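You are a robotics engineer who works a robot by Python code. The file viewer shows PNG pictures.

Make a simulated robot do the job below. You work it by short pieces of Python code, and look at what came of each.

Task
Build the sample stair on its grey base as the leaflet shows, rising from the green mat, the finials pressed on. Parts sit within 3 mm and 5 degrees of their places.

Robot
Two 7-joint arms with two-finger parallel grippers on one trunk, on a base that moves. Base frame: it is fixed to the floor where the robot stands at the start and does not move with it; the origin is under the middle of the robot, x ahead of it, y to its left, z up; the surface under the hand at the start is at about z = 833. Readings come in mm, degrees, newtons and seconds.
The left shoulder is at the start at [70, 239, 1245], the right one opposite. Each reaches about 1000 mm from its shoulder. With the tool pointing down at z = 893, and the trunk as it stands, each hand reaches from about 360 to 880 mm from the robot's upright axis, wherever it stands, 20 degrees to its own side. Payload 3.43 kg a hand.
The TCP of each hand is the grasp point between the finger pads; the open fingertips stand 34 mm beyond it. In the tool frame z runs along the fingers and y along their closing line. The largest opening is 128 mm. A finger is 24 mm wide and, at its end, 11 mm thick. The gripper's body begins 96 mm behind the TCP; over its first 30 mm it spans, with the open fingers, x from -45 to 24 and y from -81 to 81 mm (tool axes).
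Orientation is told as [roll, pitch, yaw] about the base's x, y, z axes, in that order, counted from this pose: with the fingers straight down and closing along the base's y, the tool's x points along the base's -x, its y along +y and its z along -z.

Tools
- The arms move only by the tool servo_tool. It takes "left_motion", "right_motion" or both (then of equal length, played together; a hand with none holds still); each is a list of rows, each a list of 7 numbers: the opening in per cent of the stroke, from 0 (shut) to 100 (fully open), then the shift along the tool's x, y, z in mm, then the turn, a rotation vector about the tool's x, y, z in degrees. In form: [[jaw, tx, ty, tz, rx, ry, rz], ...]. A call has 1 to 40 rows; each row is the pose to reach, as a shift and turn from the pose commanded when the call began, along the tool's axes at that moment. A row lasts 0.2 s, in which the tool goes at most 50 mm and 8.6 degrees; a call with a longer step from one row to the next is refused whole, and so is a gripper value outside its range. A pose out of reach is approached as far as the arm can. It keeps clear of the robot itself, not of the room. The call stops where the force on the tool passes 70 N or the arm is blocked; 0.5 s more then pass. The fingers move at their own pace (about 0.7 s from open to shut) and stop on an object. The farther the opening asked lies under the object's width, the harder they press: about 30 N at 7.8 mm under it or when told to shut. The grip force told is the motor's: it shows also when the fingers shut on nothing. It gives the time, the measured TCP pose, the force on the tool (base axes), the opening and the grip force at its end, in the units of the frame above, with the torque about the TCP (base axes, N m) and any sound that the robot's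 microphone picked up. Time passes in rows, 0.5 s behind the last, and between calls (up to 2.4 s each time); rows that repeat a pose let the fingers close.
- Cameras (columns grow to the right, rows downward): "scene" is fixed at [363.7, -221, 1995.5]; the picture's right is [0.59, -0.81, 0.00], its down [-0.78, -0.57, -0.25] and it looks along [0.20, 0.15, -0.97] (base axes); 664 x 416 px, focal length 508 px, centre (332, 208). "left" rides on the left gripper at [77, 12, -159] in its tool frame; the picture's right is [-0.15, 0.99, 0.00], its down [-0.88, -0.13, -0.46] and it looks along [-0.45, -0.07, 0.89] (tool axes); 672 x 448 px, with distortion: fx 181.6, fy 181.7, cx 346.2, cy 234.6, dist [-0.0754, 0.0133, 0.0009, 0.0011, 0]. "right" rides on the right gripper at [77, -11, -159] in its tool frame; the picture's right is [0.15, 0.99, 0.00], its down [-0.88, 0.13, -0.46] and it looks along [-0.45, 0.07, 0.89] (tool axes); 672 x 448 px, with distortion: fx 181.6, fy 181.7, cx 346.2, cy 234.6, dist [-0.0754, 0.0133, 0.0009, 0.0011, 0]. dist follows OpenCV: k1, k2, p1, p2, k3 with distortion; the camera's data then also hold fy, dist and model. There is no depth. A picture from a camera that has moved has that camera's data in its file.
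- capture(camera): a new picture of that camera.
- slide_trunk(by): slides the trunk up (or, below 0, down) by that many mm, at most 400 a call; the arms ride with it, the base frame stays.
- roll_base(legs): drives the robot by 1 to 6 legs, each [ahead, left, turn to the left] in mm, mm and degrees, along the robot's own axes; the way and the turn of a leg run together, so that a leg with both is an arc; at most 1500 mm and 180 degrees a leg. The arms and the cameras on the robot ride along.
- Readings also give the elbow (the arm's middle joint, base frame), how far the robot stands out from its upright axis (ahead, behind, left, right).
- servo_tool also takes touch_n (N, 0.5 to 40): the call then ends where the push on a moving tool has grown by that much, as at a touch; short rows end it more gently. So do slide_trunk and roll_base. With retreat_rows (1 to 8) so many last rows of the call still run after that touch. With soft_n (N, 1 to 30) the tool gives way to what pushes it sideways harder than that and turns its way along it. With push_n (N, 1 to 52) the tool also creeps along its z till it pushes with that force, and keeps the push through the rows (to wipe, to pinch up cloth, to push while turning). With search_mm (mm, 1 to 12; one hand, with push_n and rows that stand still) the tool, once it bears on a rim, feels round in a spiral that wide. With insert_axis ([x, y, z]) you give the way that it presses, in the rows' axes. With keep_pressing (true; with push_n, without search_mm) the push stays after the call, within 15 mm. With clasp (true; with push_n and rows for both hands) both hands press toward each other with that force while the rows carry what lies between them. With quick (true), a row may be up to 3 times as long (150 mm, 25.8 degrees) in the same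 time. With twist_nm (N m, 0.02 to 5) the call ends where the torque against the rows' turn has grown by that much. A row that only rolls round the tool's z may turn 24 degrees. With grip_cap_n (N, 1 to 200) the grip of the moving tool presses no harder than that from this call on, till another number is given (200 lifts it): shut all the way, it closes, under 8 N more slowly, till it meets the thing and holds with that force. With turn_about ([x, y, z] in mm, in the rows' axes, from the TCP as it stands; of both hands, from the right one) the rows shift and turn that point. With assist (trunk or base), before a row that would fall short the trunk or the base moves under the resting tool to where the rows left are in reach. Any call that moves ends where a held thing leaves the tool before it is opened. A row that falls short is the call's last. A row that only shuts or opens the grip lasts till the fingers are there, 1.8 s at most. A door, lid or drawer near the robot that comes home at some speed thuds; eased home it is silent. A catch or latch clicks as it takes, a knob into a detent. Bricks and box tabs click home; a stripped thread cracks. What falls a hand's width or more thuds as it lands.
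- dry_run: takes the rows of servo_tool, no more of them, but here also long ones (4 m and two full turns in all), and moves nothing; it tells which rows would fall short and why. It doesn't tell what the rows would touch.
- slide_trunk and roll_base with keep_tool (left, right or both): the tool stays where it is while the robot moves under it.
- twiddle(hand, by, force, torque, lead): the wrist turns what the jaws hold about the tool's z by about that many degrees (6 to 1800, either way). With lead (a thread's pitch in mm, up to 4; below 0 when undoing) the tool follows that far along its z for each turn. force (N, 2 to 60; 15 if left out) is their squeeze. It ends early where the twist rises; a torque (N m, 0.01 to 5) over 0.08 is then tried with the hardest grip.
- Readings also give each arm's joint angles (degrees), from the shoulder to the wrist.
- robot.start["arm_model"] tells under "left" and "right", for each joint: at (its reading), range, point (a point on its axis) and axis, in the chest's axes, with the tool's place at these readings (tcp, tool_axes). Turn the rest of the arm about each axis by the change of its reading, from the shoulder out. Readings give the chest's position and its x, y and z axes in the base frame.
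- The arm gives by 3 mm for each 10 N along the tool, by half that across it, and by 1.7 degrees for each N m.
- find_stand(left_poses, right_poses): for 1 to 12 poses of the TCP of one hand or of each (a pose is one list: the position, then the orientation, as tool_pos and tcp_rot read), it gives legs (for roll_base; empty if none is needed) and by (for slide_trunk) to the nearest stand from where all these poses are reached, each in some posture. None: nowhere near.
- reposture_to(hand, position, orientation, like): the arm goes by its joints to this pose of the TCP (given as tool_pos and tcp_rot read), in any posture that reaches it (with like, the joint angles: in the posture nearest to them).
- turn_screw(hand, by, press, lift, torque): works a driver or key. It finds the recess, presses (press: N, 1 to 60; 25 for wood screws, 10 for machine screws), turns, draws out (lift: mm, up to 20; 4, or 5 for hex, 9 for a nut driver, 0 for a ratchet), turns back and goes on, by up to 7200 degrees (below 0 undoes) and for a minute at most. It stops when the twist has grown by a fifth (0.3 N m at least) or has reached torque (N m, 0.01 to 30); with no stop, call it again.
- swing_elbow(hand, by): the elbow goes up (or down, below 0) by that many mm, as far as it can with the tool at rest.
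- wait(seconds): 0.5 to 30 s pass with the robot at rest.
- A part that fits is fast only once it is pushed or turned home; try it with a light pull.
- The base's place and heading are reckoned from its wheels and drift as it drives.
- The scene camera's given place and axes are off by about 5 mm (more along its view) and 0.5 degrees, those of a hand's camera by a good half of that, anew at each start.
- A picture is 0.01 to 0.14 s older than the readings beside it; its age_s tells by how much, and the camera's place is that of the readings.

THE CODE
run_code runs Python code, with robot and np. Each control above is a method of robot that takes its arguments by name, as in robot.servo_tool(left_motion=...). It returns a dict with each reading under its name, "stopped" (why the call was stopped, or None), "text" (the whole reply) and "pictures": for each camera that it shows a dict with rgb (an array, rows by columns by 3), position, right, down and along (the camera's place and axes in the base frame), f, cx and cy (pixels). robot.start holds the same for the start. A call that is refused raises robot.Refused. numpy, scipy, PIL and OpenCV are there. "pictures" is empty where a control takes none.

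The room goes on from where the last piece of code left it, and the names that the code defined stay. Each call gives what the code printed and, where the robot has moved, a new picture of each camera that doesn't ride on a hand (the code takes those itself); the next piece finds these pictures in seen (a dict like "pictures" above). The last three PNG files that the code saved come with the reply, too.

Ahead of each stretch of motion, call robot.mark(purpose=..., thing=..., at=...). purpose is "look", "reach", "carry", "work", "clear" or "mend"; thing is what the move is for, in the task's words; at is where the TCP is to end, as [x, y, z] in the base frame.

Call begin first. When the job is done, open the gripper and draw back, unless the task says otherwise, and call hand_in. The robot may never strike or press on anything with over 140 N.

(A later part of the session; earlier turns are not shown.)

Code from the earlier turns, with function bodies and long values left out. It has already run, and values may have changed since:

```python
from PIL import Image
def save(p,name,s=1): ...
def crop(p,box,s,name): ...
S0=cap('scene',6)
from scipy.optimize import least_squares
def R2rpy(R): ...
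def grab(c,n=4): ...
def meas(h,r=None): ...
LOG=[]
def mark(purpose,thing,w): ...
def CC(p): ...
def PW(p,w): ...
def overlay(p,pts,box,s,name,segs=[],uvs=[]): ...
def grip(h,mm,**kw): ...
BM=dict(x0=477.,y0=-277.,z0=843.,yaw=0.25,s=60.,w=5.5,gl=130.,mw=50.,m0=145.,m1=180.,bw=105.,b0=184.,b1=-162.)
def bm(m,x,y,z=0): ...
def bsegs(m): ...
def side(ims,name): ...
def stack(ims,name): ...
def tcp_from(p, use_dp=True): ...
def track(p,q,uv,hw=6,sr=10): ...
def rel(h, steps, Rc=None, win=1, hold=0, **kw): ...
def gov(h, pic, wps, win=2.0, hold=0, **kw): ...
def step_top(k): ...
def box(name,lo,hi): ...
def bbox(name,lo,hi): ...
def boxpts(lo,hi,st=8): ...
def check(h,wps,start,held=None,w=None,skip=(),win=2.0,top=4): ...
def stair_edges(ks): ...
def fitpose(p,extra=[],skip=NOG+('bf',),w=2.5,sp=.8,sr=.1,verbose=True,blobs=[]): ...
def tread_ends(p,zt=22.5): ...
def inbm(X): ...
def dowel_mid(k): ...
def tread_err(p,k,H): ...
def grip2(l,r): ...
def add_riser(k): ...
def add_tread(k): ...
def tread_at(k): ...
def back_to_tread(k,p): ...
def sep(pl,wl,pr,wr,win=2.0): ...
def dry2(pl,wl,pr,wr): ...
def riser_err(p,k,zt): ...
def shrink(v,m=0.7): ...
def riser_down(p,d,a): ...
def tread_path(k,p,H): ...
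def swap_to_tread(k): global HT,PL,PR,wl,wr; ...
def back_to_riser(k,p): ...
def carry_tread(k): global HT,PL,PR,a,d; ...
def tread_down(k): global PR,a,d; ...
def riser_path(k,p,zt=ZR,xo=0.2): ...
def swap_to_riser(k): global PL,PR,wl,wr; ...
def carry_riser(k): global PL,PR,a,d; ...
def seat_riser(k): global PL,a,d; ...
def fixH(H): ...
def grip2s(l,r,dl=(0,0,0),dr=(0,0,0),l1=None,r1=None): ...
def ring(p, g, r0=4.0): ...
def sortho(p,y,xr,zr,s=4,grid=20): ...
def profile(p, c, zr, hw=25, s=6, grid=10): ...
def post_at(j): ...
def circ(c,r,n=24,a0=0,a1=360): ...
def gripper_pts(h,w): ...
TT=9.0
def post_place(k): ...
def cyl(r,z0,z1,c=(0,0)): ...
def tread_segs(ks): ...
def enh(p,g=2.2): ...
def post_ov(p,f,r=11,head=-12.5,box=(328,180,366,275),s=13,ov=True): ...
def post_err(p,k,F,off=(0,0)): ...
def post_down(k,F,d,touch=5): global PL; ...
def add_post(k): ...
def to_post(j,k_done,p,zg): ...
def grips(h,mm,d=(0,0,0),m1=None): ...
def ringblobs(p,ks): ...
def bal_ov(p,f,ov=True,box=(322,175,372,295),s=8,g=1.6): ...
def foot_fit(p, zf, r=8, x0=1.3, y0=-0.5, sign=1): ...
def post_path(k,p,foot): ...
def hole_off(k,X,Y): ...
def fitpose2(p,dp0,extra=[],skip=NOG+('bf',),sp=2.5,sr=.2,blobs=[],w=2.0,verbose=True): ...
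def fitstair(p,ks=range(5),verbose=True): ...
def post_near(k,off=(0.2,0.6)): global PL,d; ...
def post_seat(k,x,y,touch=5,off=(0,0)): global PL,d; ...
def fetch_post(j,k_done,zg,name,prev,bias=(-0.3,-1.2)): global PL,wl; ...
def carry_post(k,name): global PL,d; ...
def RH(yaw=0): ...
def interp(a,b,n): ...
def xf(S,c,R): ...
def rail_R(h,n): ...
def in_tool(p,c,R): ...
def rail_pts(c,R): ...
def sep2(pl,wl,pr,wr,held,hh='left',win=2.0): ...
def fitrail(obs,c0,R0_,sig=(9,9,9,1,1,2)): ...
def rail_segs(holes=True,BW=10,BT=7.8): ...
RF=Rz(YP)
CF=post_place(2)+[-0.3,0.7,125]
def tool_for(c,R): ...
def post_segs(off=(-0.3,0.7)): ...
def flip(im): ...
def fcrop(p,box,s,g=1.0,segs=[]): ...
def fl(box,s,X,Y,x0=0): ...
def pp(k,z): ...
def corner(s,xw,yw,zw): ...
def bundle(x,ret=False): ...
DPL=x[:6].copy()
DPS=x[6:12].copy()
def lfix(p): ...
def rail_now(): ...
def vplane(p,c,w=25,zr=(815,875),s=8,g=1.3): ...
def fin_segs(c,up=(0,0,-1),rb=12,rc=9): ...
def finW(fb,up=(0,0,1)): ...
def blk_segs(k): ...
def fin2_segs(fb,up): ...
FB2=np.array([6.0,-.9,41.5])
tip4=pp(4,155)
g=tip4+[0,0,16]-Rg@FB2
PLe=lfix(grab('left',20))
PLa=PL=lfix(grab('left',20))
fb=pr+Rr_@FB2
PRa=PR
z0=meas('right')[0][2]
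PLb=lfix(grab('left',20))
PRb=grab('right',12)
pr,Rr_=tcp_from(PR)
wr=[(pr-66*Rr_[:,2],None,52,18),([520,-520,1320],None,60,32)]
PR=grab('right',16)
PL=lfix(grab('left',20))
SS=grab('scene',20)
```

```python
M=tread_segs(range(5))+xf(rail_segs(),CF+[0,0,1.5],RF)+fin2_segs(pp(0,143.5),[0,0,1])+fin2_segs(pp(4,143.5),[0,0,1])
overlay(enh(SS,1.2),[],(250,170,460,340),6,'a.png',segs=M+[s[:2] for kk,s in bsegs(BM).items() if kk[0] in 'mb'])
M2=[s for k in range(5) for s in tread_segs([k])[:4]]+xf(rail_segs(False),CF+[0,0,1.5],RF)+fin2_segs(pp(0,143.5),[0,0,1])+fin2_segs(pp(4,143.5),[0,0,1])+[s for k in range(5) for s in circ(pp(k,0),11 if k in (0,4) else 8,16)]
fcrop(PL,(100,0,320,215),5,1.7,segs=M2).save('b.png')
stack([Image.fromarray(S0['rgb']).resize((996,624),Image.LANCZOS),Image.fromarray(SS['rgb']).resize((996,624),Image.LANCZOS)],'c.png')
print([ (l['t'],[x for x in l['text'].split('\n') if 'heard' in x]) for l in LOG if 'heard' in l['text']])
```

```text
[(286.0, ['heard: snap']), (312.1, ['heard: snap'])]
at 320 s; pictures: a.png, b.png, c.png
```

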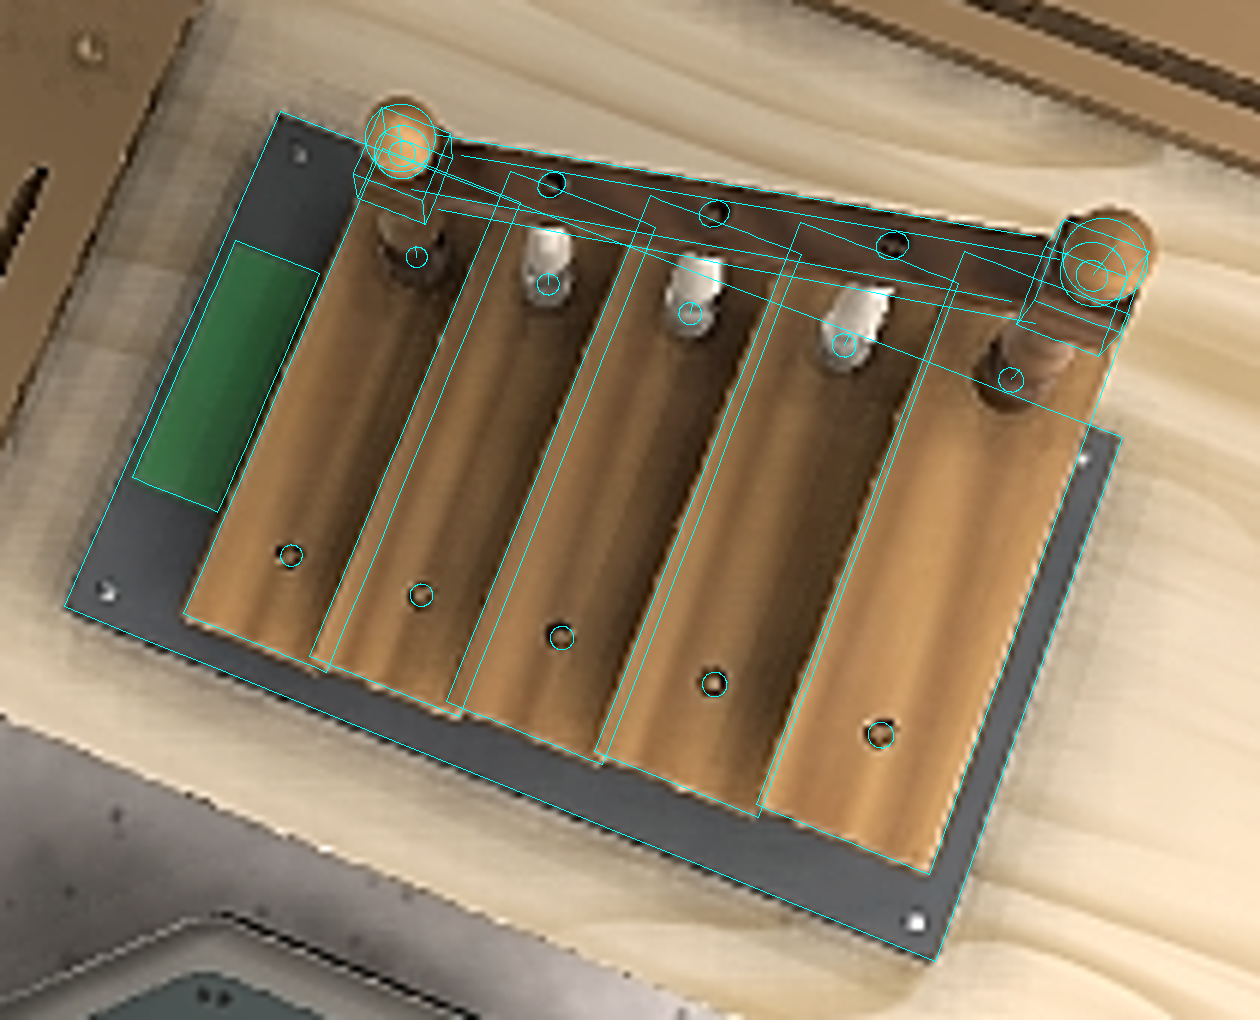

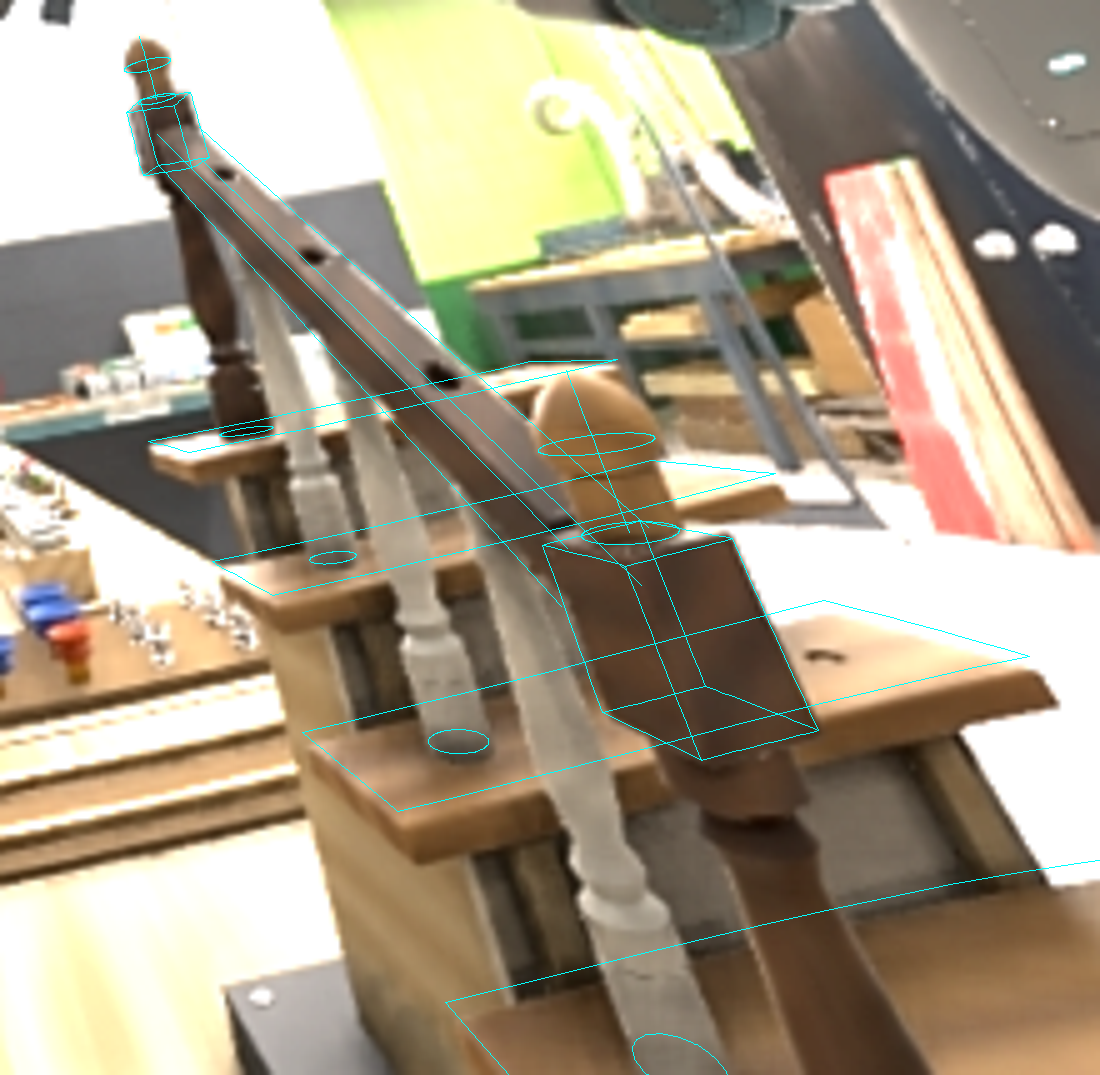

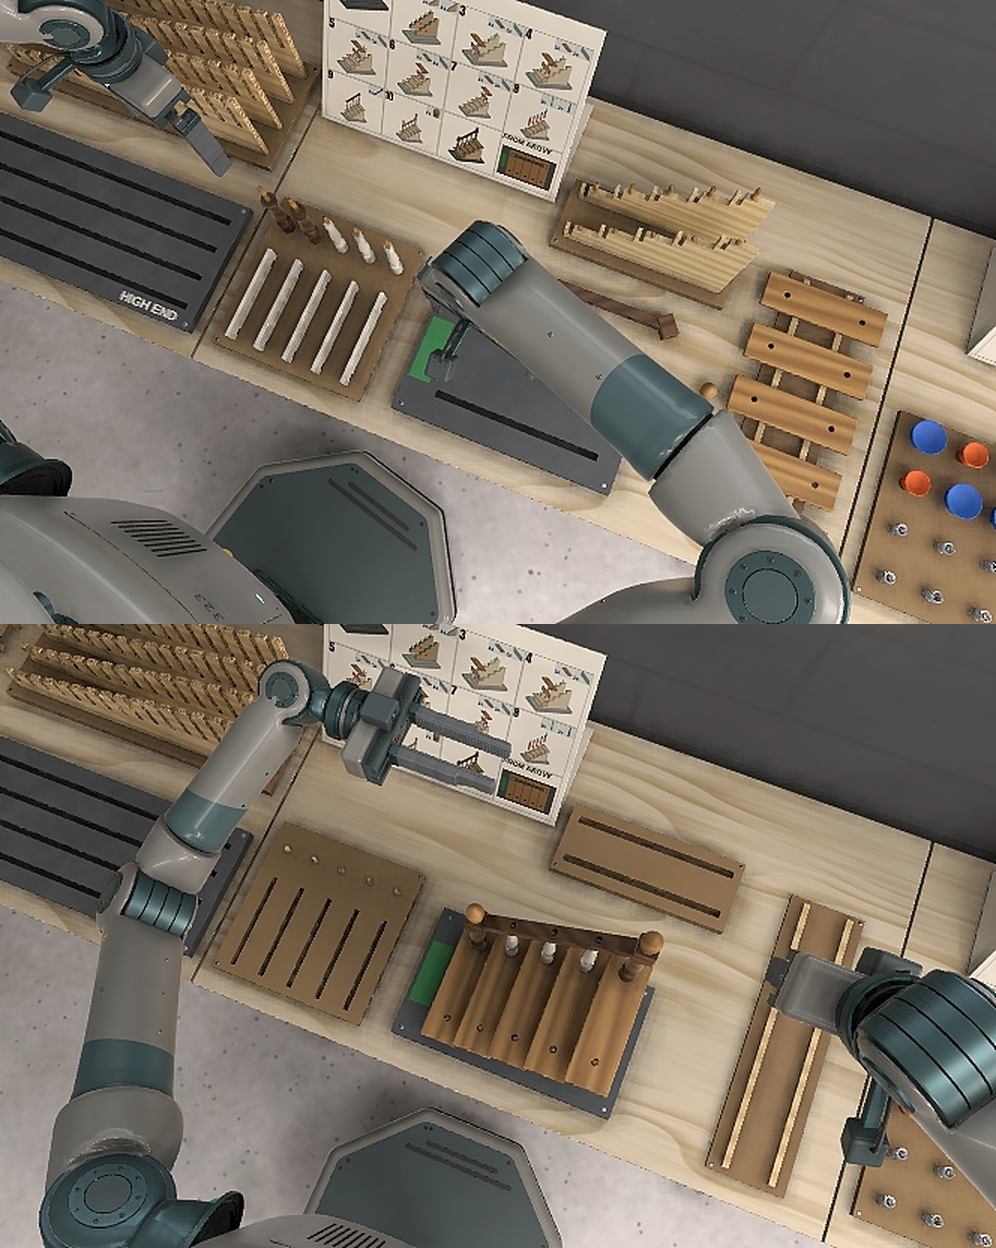

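```python
bx=(100,0,320,215)
def tc_(k,sx,sy,dz=0): return bm(BM,sx*94,106.6-52*k+sy*28,step_top(k)+TT+dz)
bs=bsegs(BM); print({k:(np.round(v[0],1),np.round(v[1],1)) for k,v in bs.items() if k[0]=='b'})
corn=min([v[i] for k,v in bs.items() if k[0]=='b' for i in (0,1)],key=lambda q:-q[0]+q[1])
obs=[(corn,(224,987)),(tc_(2,1,1),(400,824)),(tc_(2,1,-1),(304,748)),(tc_(2,-1,1),(1038,669)),(tc_(3,1,1),(276,606)),(tc_(3,1,-1),(220,577)),(tc_(3,-1,1),(778,484)),(tc_(4,1,-1),(150,450)),(tc_(4,1,1),(186,463))]
Q=dict(PL)
def f(x):
    Q['dp']=x; return np.r_[np.concatenate([(PW(Q,X)-fl(bx,5,*uv))/.5 for X,uv in obs]),x/[4,4,4,.4,.4,.4]]
s=least_squares(f,DPL); Q['dp']=s.x; print(s.x,np.round(s.fun[:18]*.5,1))
M3=[s_ for k in range(5) for s_ in tread_segs([k])[:4]]+[v[:2] for k,v in bs.items() if k[0]=='b']+[s_ for k in range(5) for s_ in circ(pp(k,0),11 if k in (0,4) else 8,16)]
fcrop(Q,bx,5,1.7,segs=M3).save('a.png'); fcrop(PL,(190,15,300,150),9,2.0).save('b.png')
```

```text
{'bn': (array([371. , -92.9, 844.6]), array([ 373.1, -441.2,  844.6])), 'bf': (array([580.2, -91.6, 844.6]), array([ 582.4, -439.9,  844.6])), 'b0': (array([371. , -92.9, 844.6]), array([580.2, -91.6, 844.6])), 'b1': (array([ 373.1, -441.2,  844.6]), array([ 582.4, -439.9,  844.6]))}
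[-3.19  4.07  2.05 -0.02  0.23  0.19] [ 0.2 -0.6 -0.2 -0.5 -0.3  0.7  0.4 -0.1  0.2 -0.3  1.   0.9 -0.1  0.1 -0.2 -0.1 -1.1  0.1]
at 320 s; pictures: a.png, b.png
```

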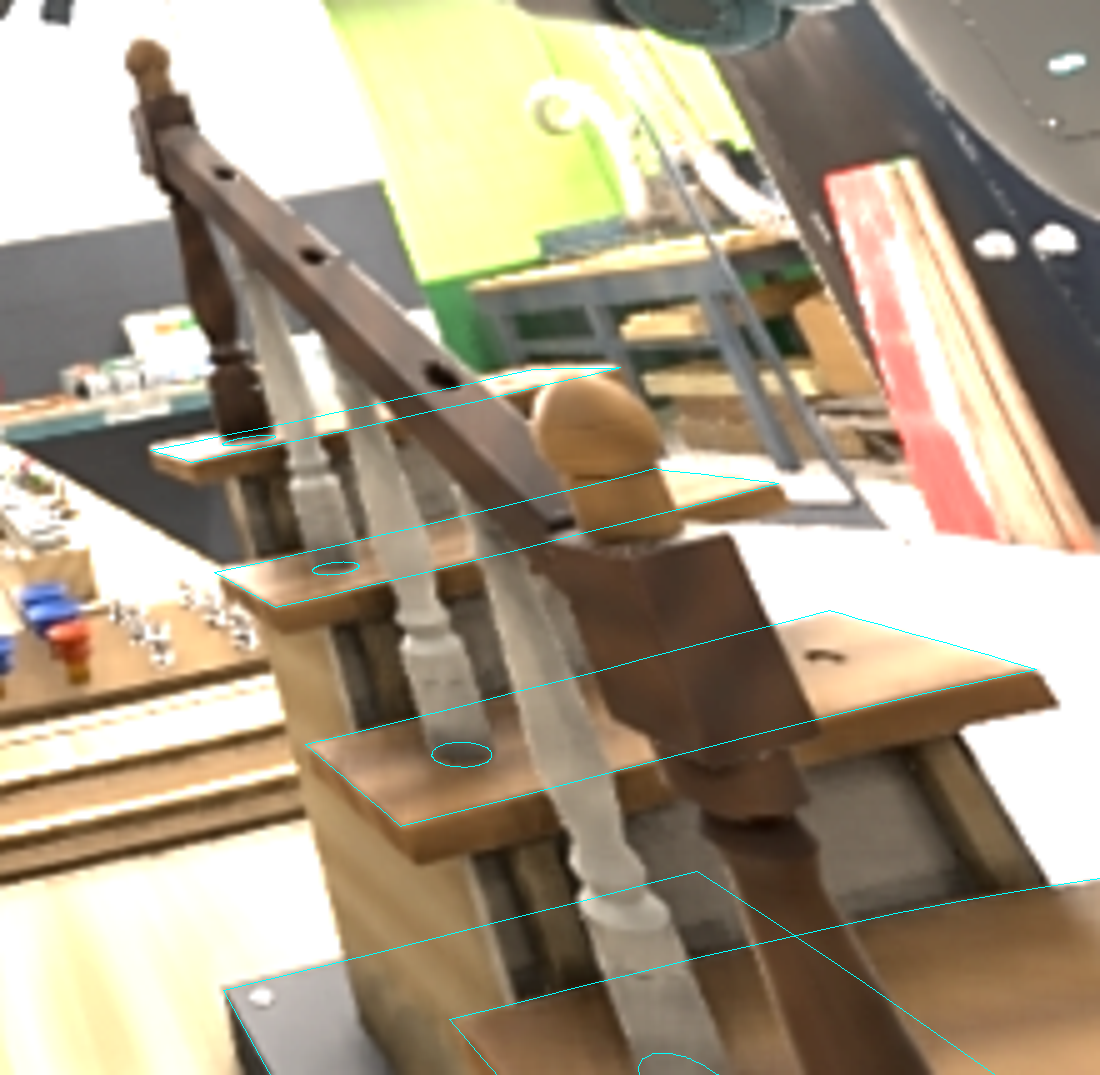

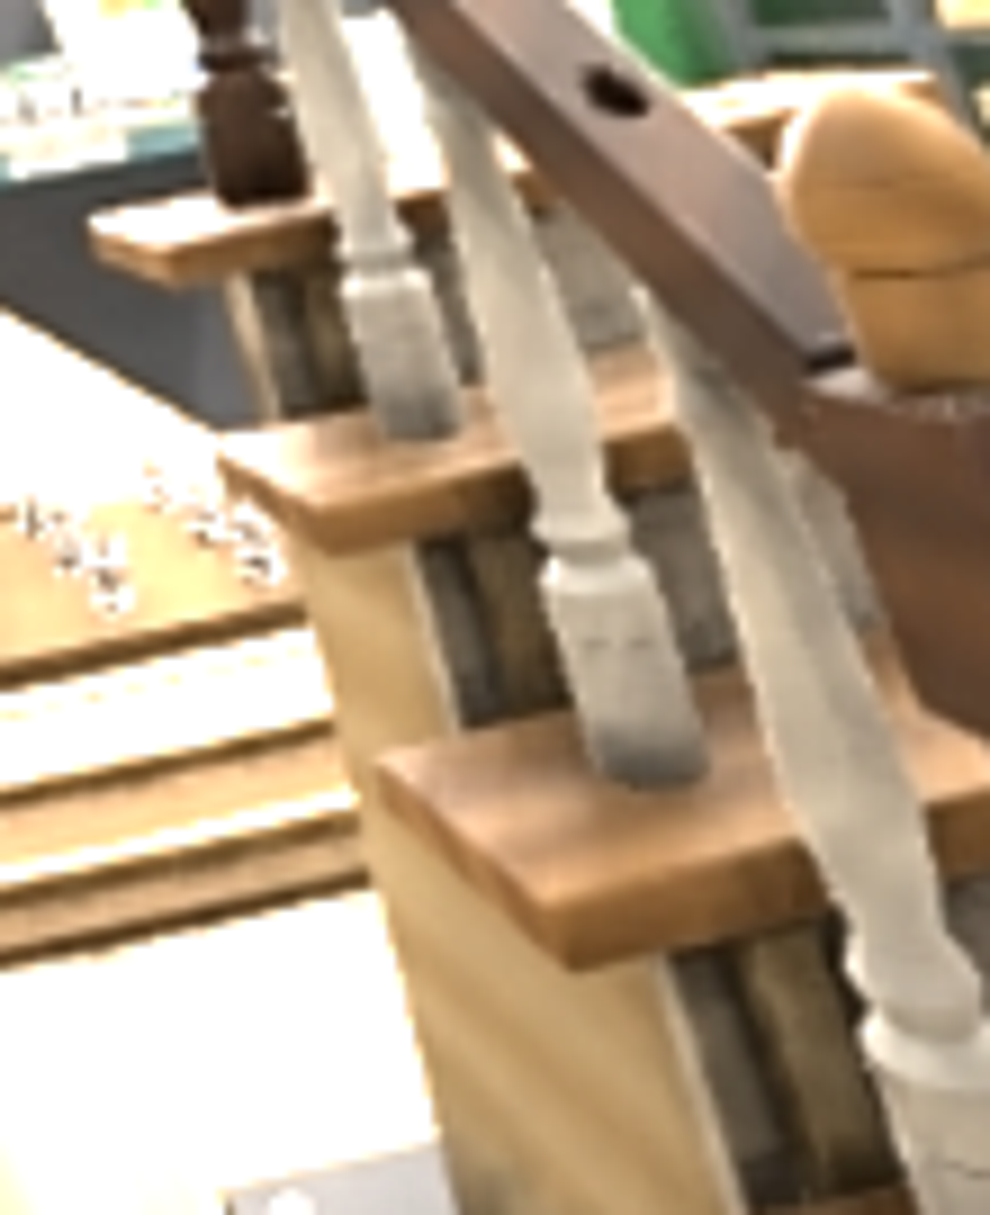

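Request:
hand_in()

```text
Handed in.
```

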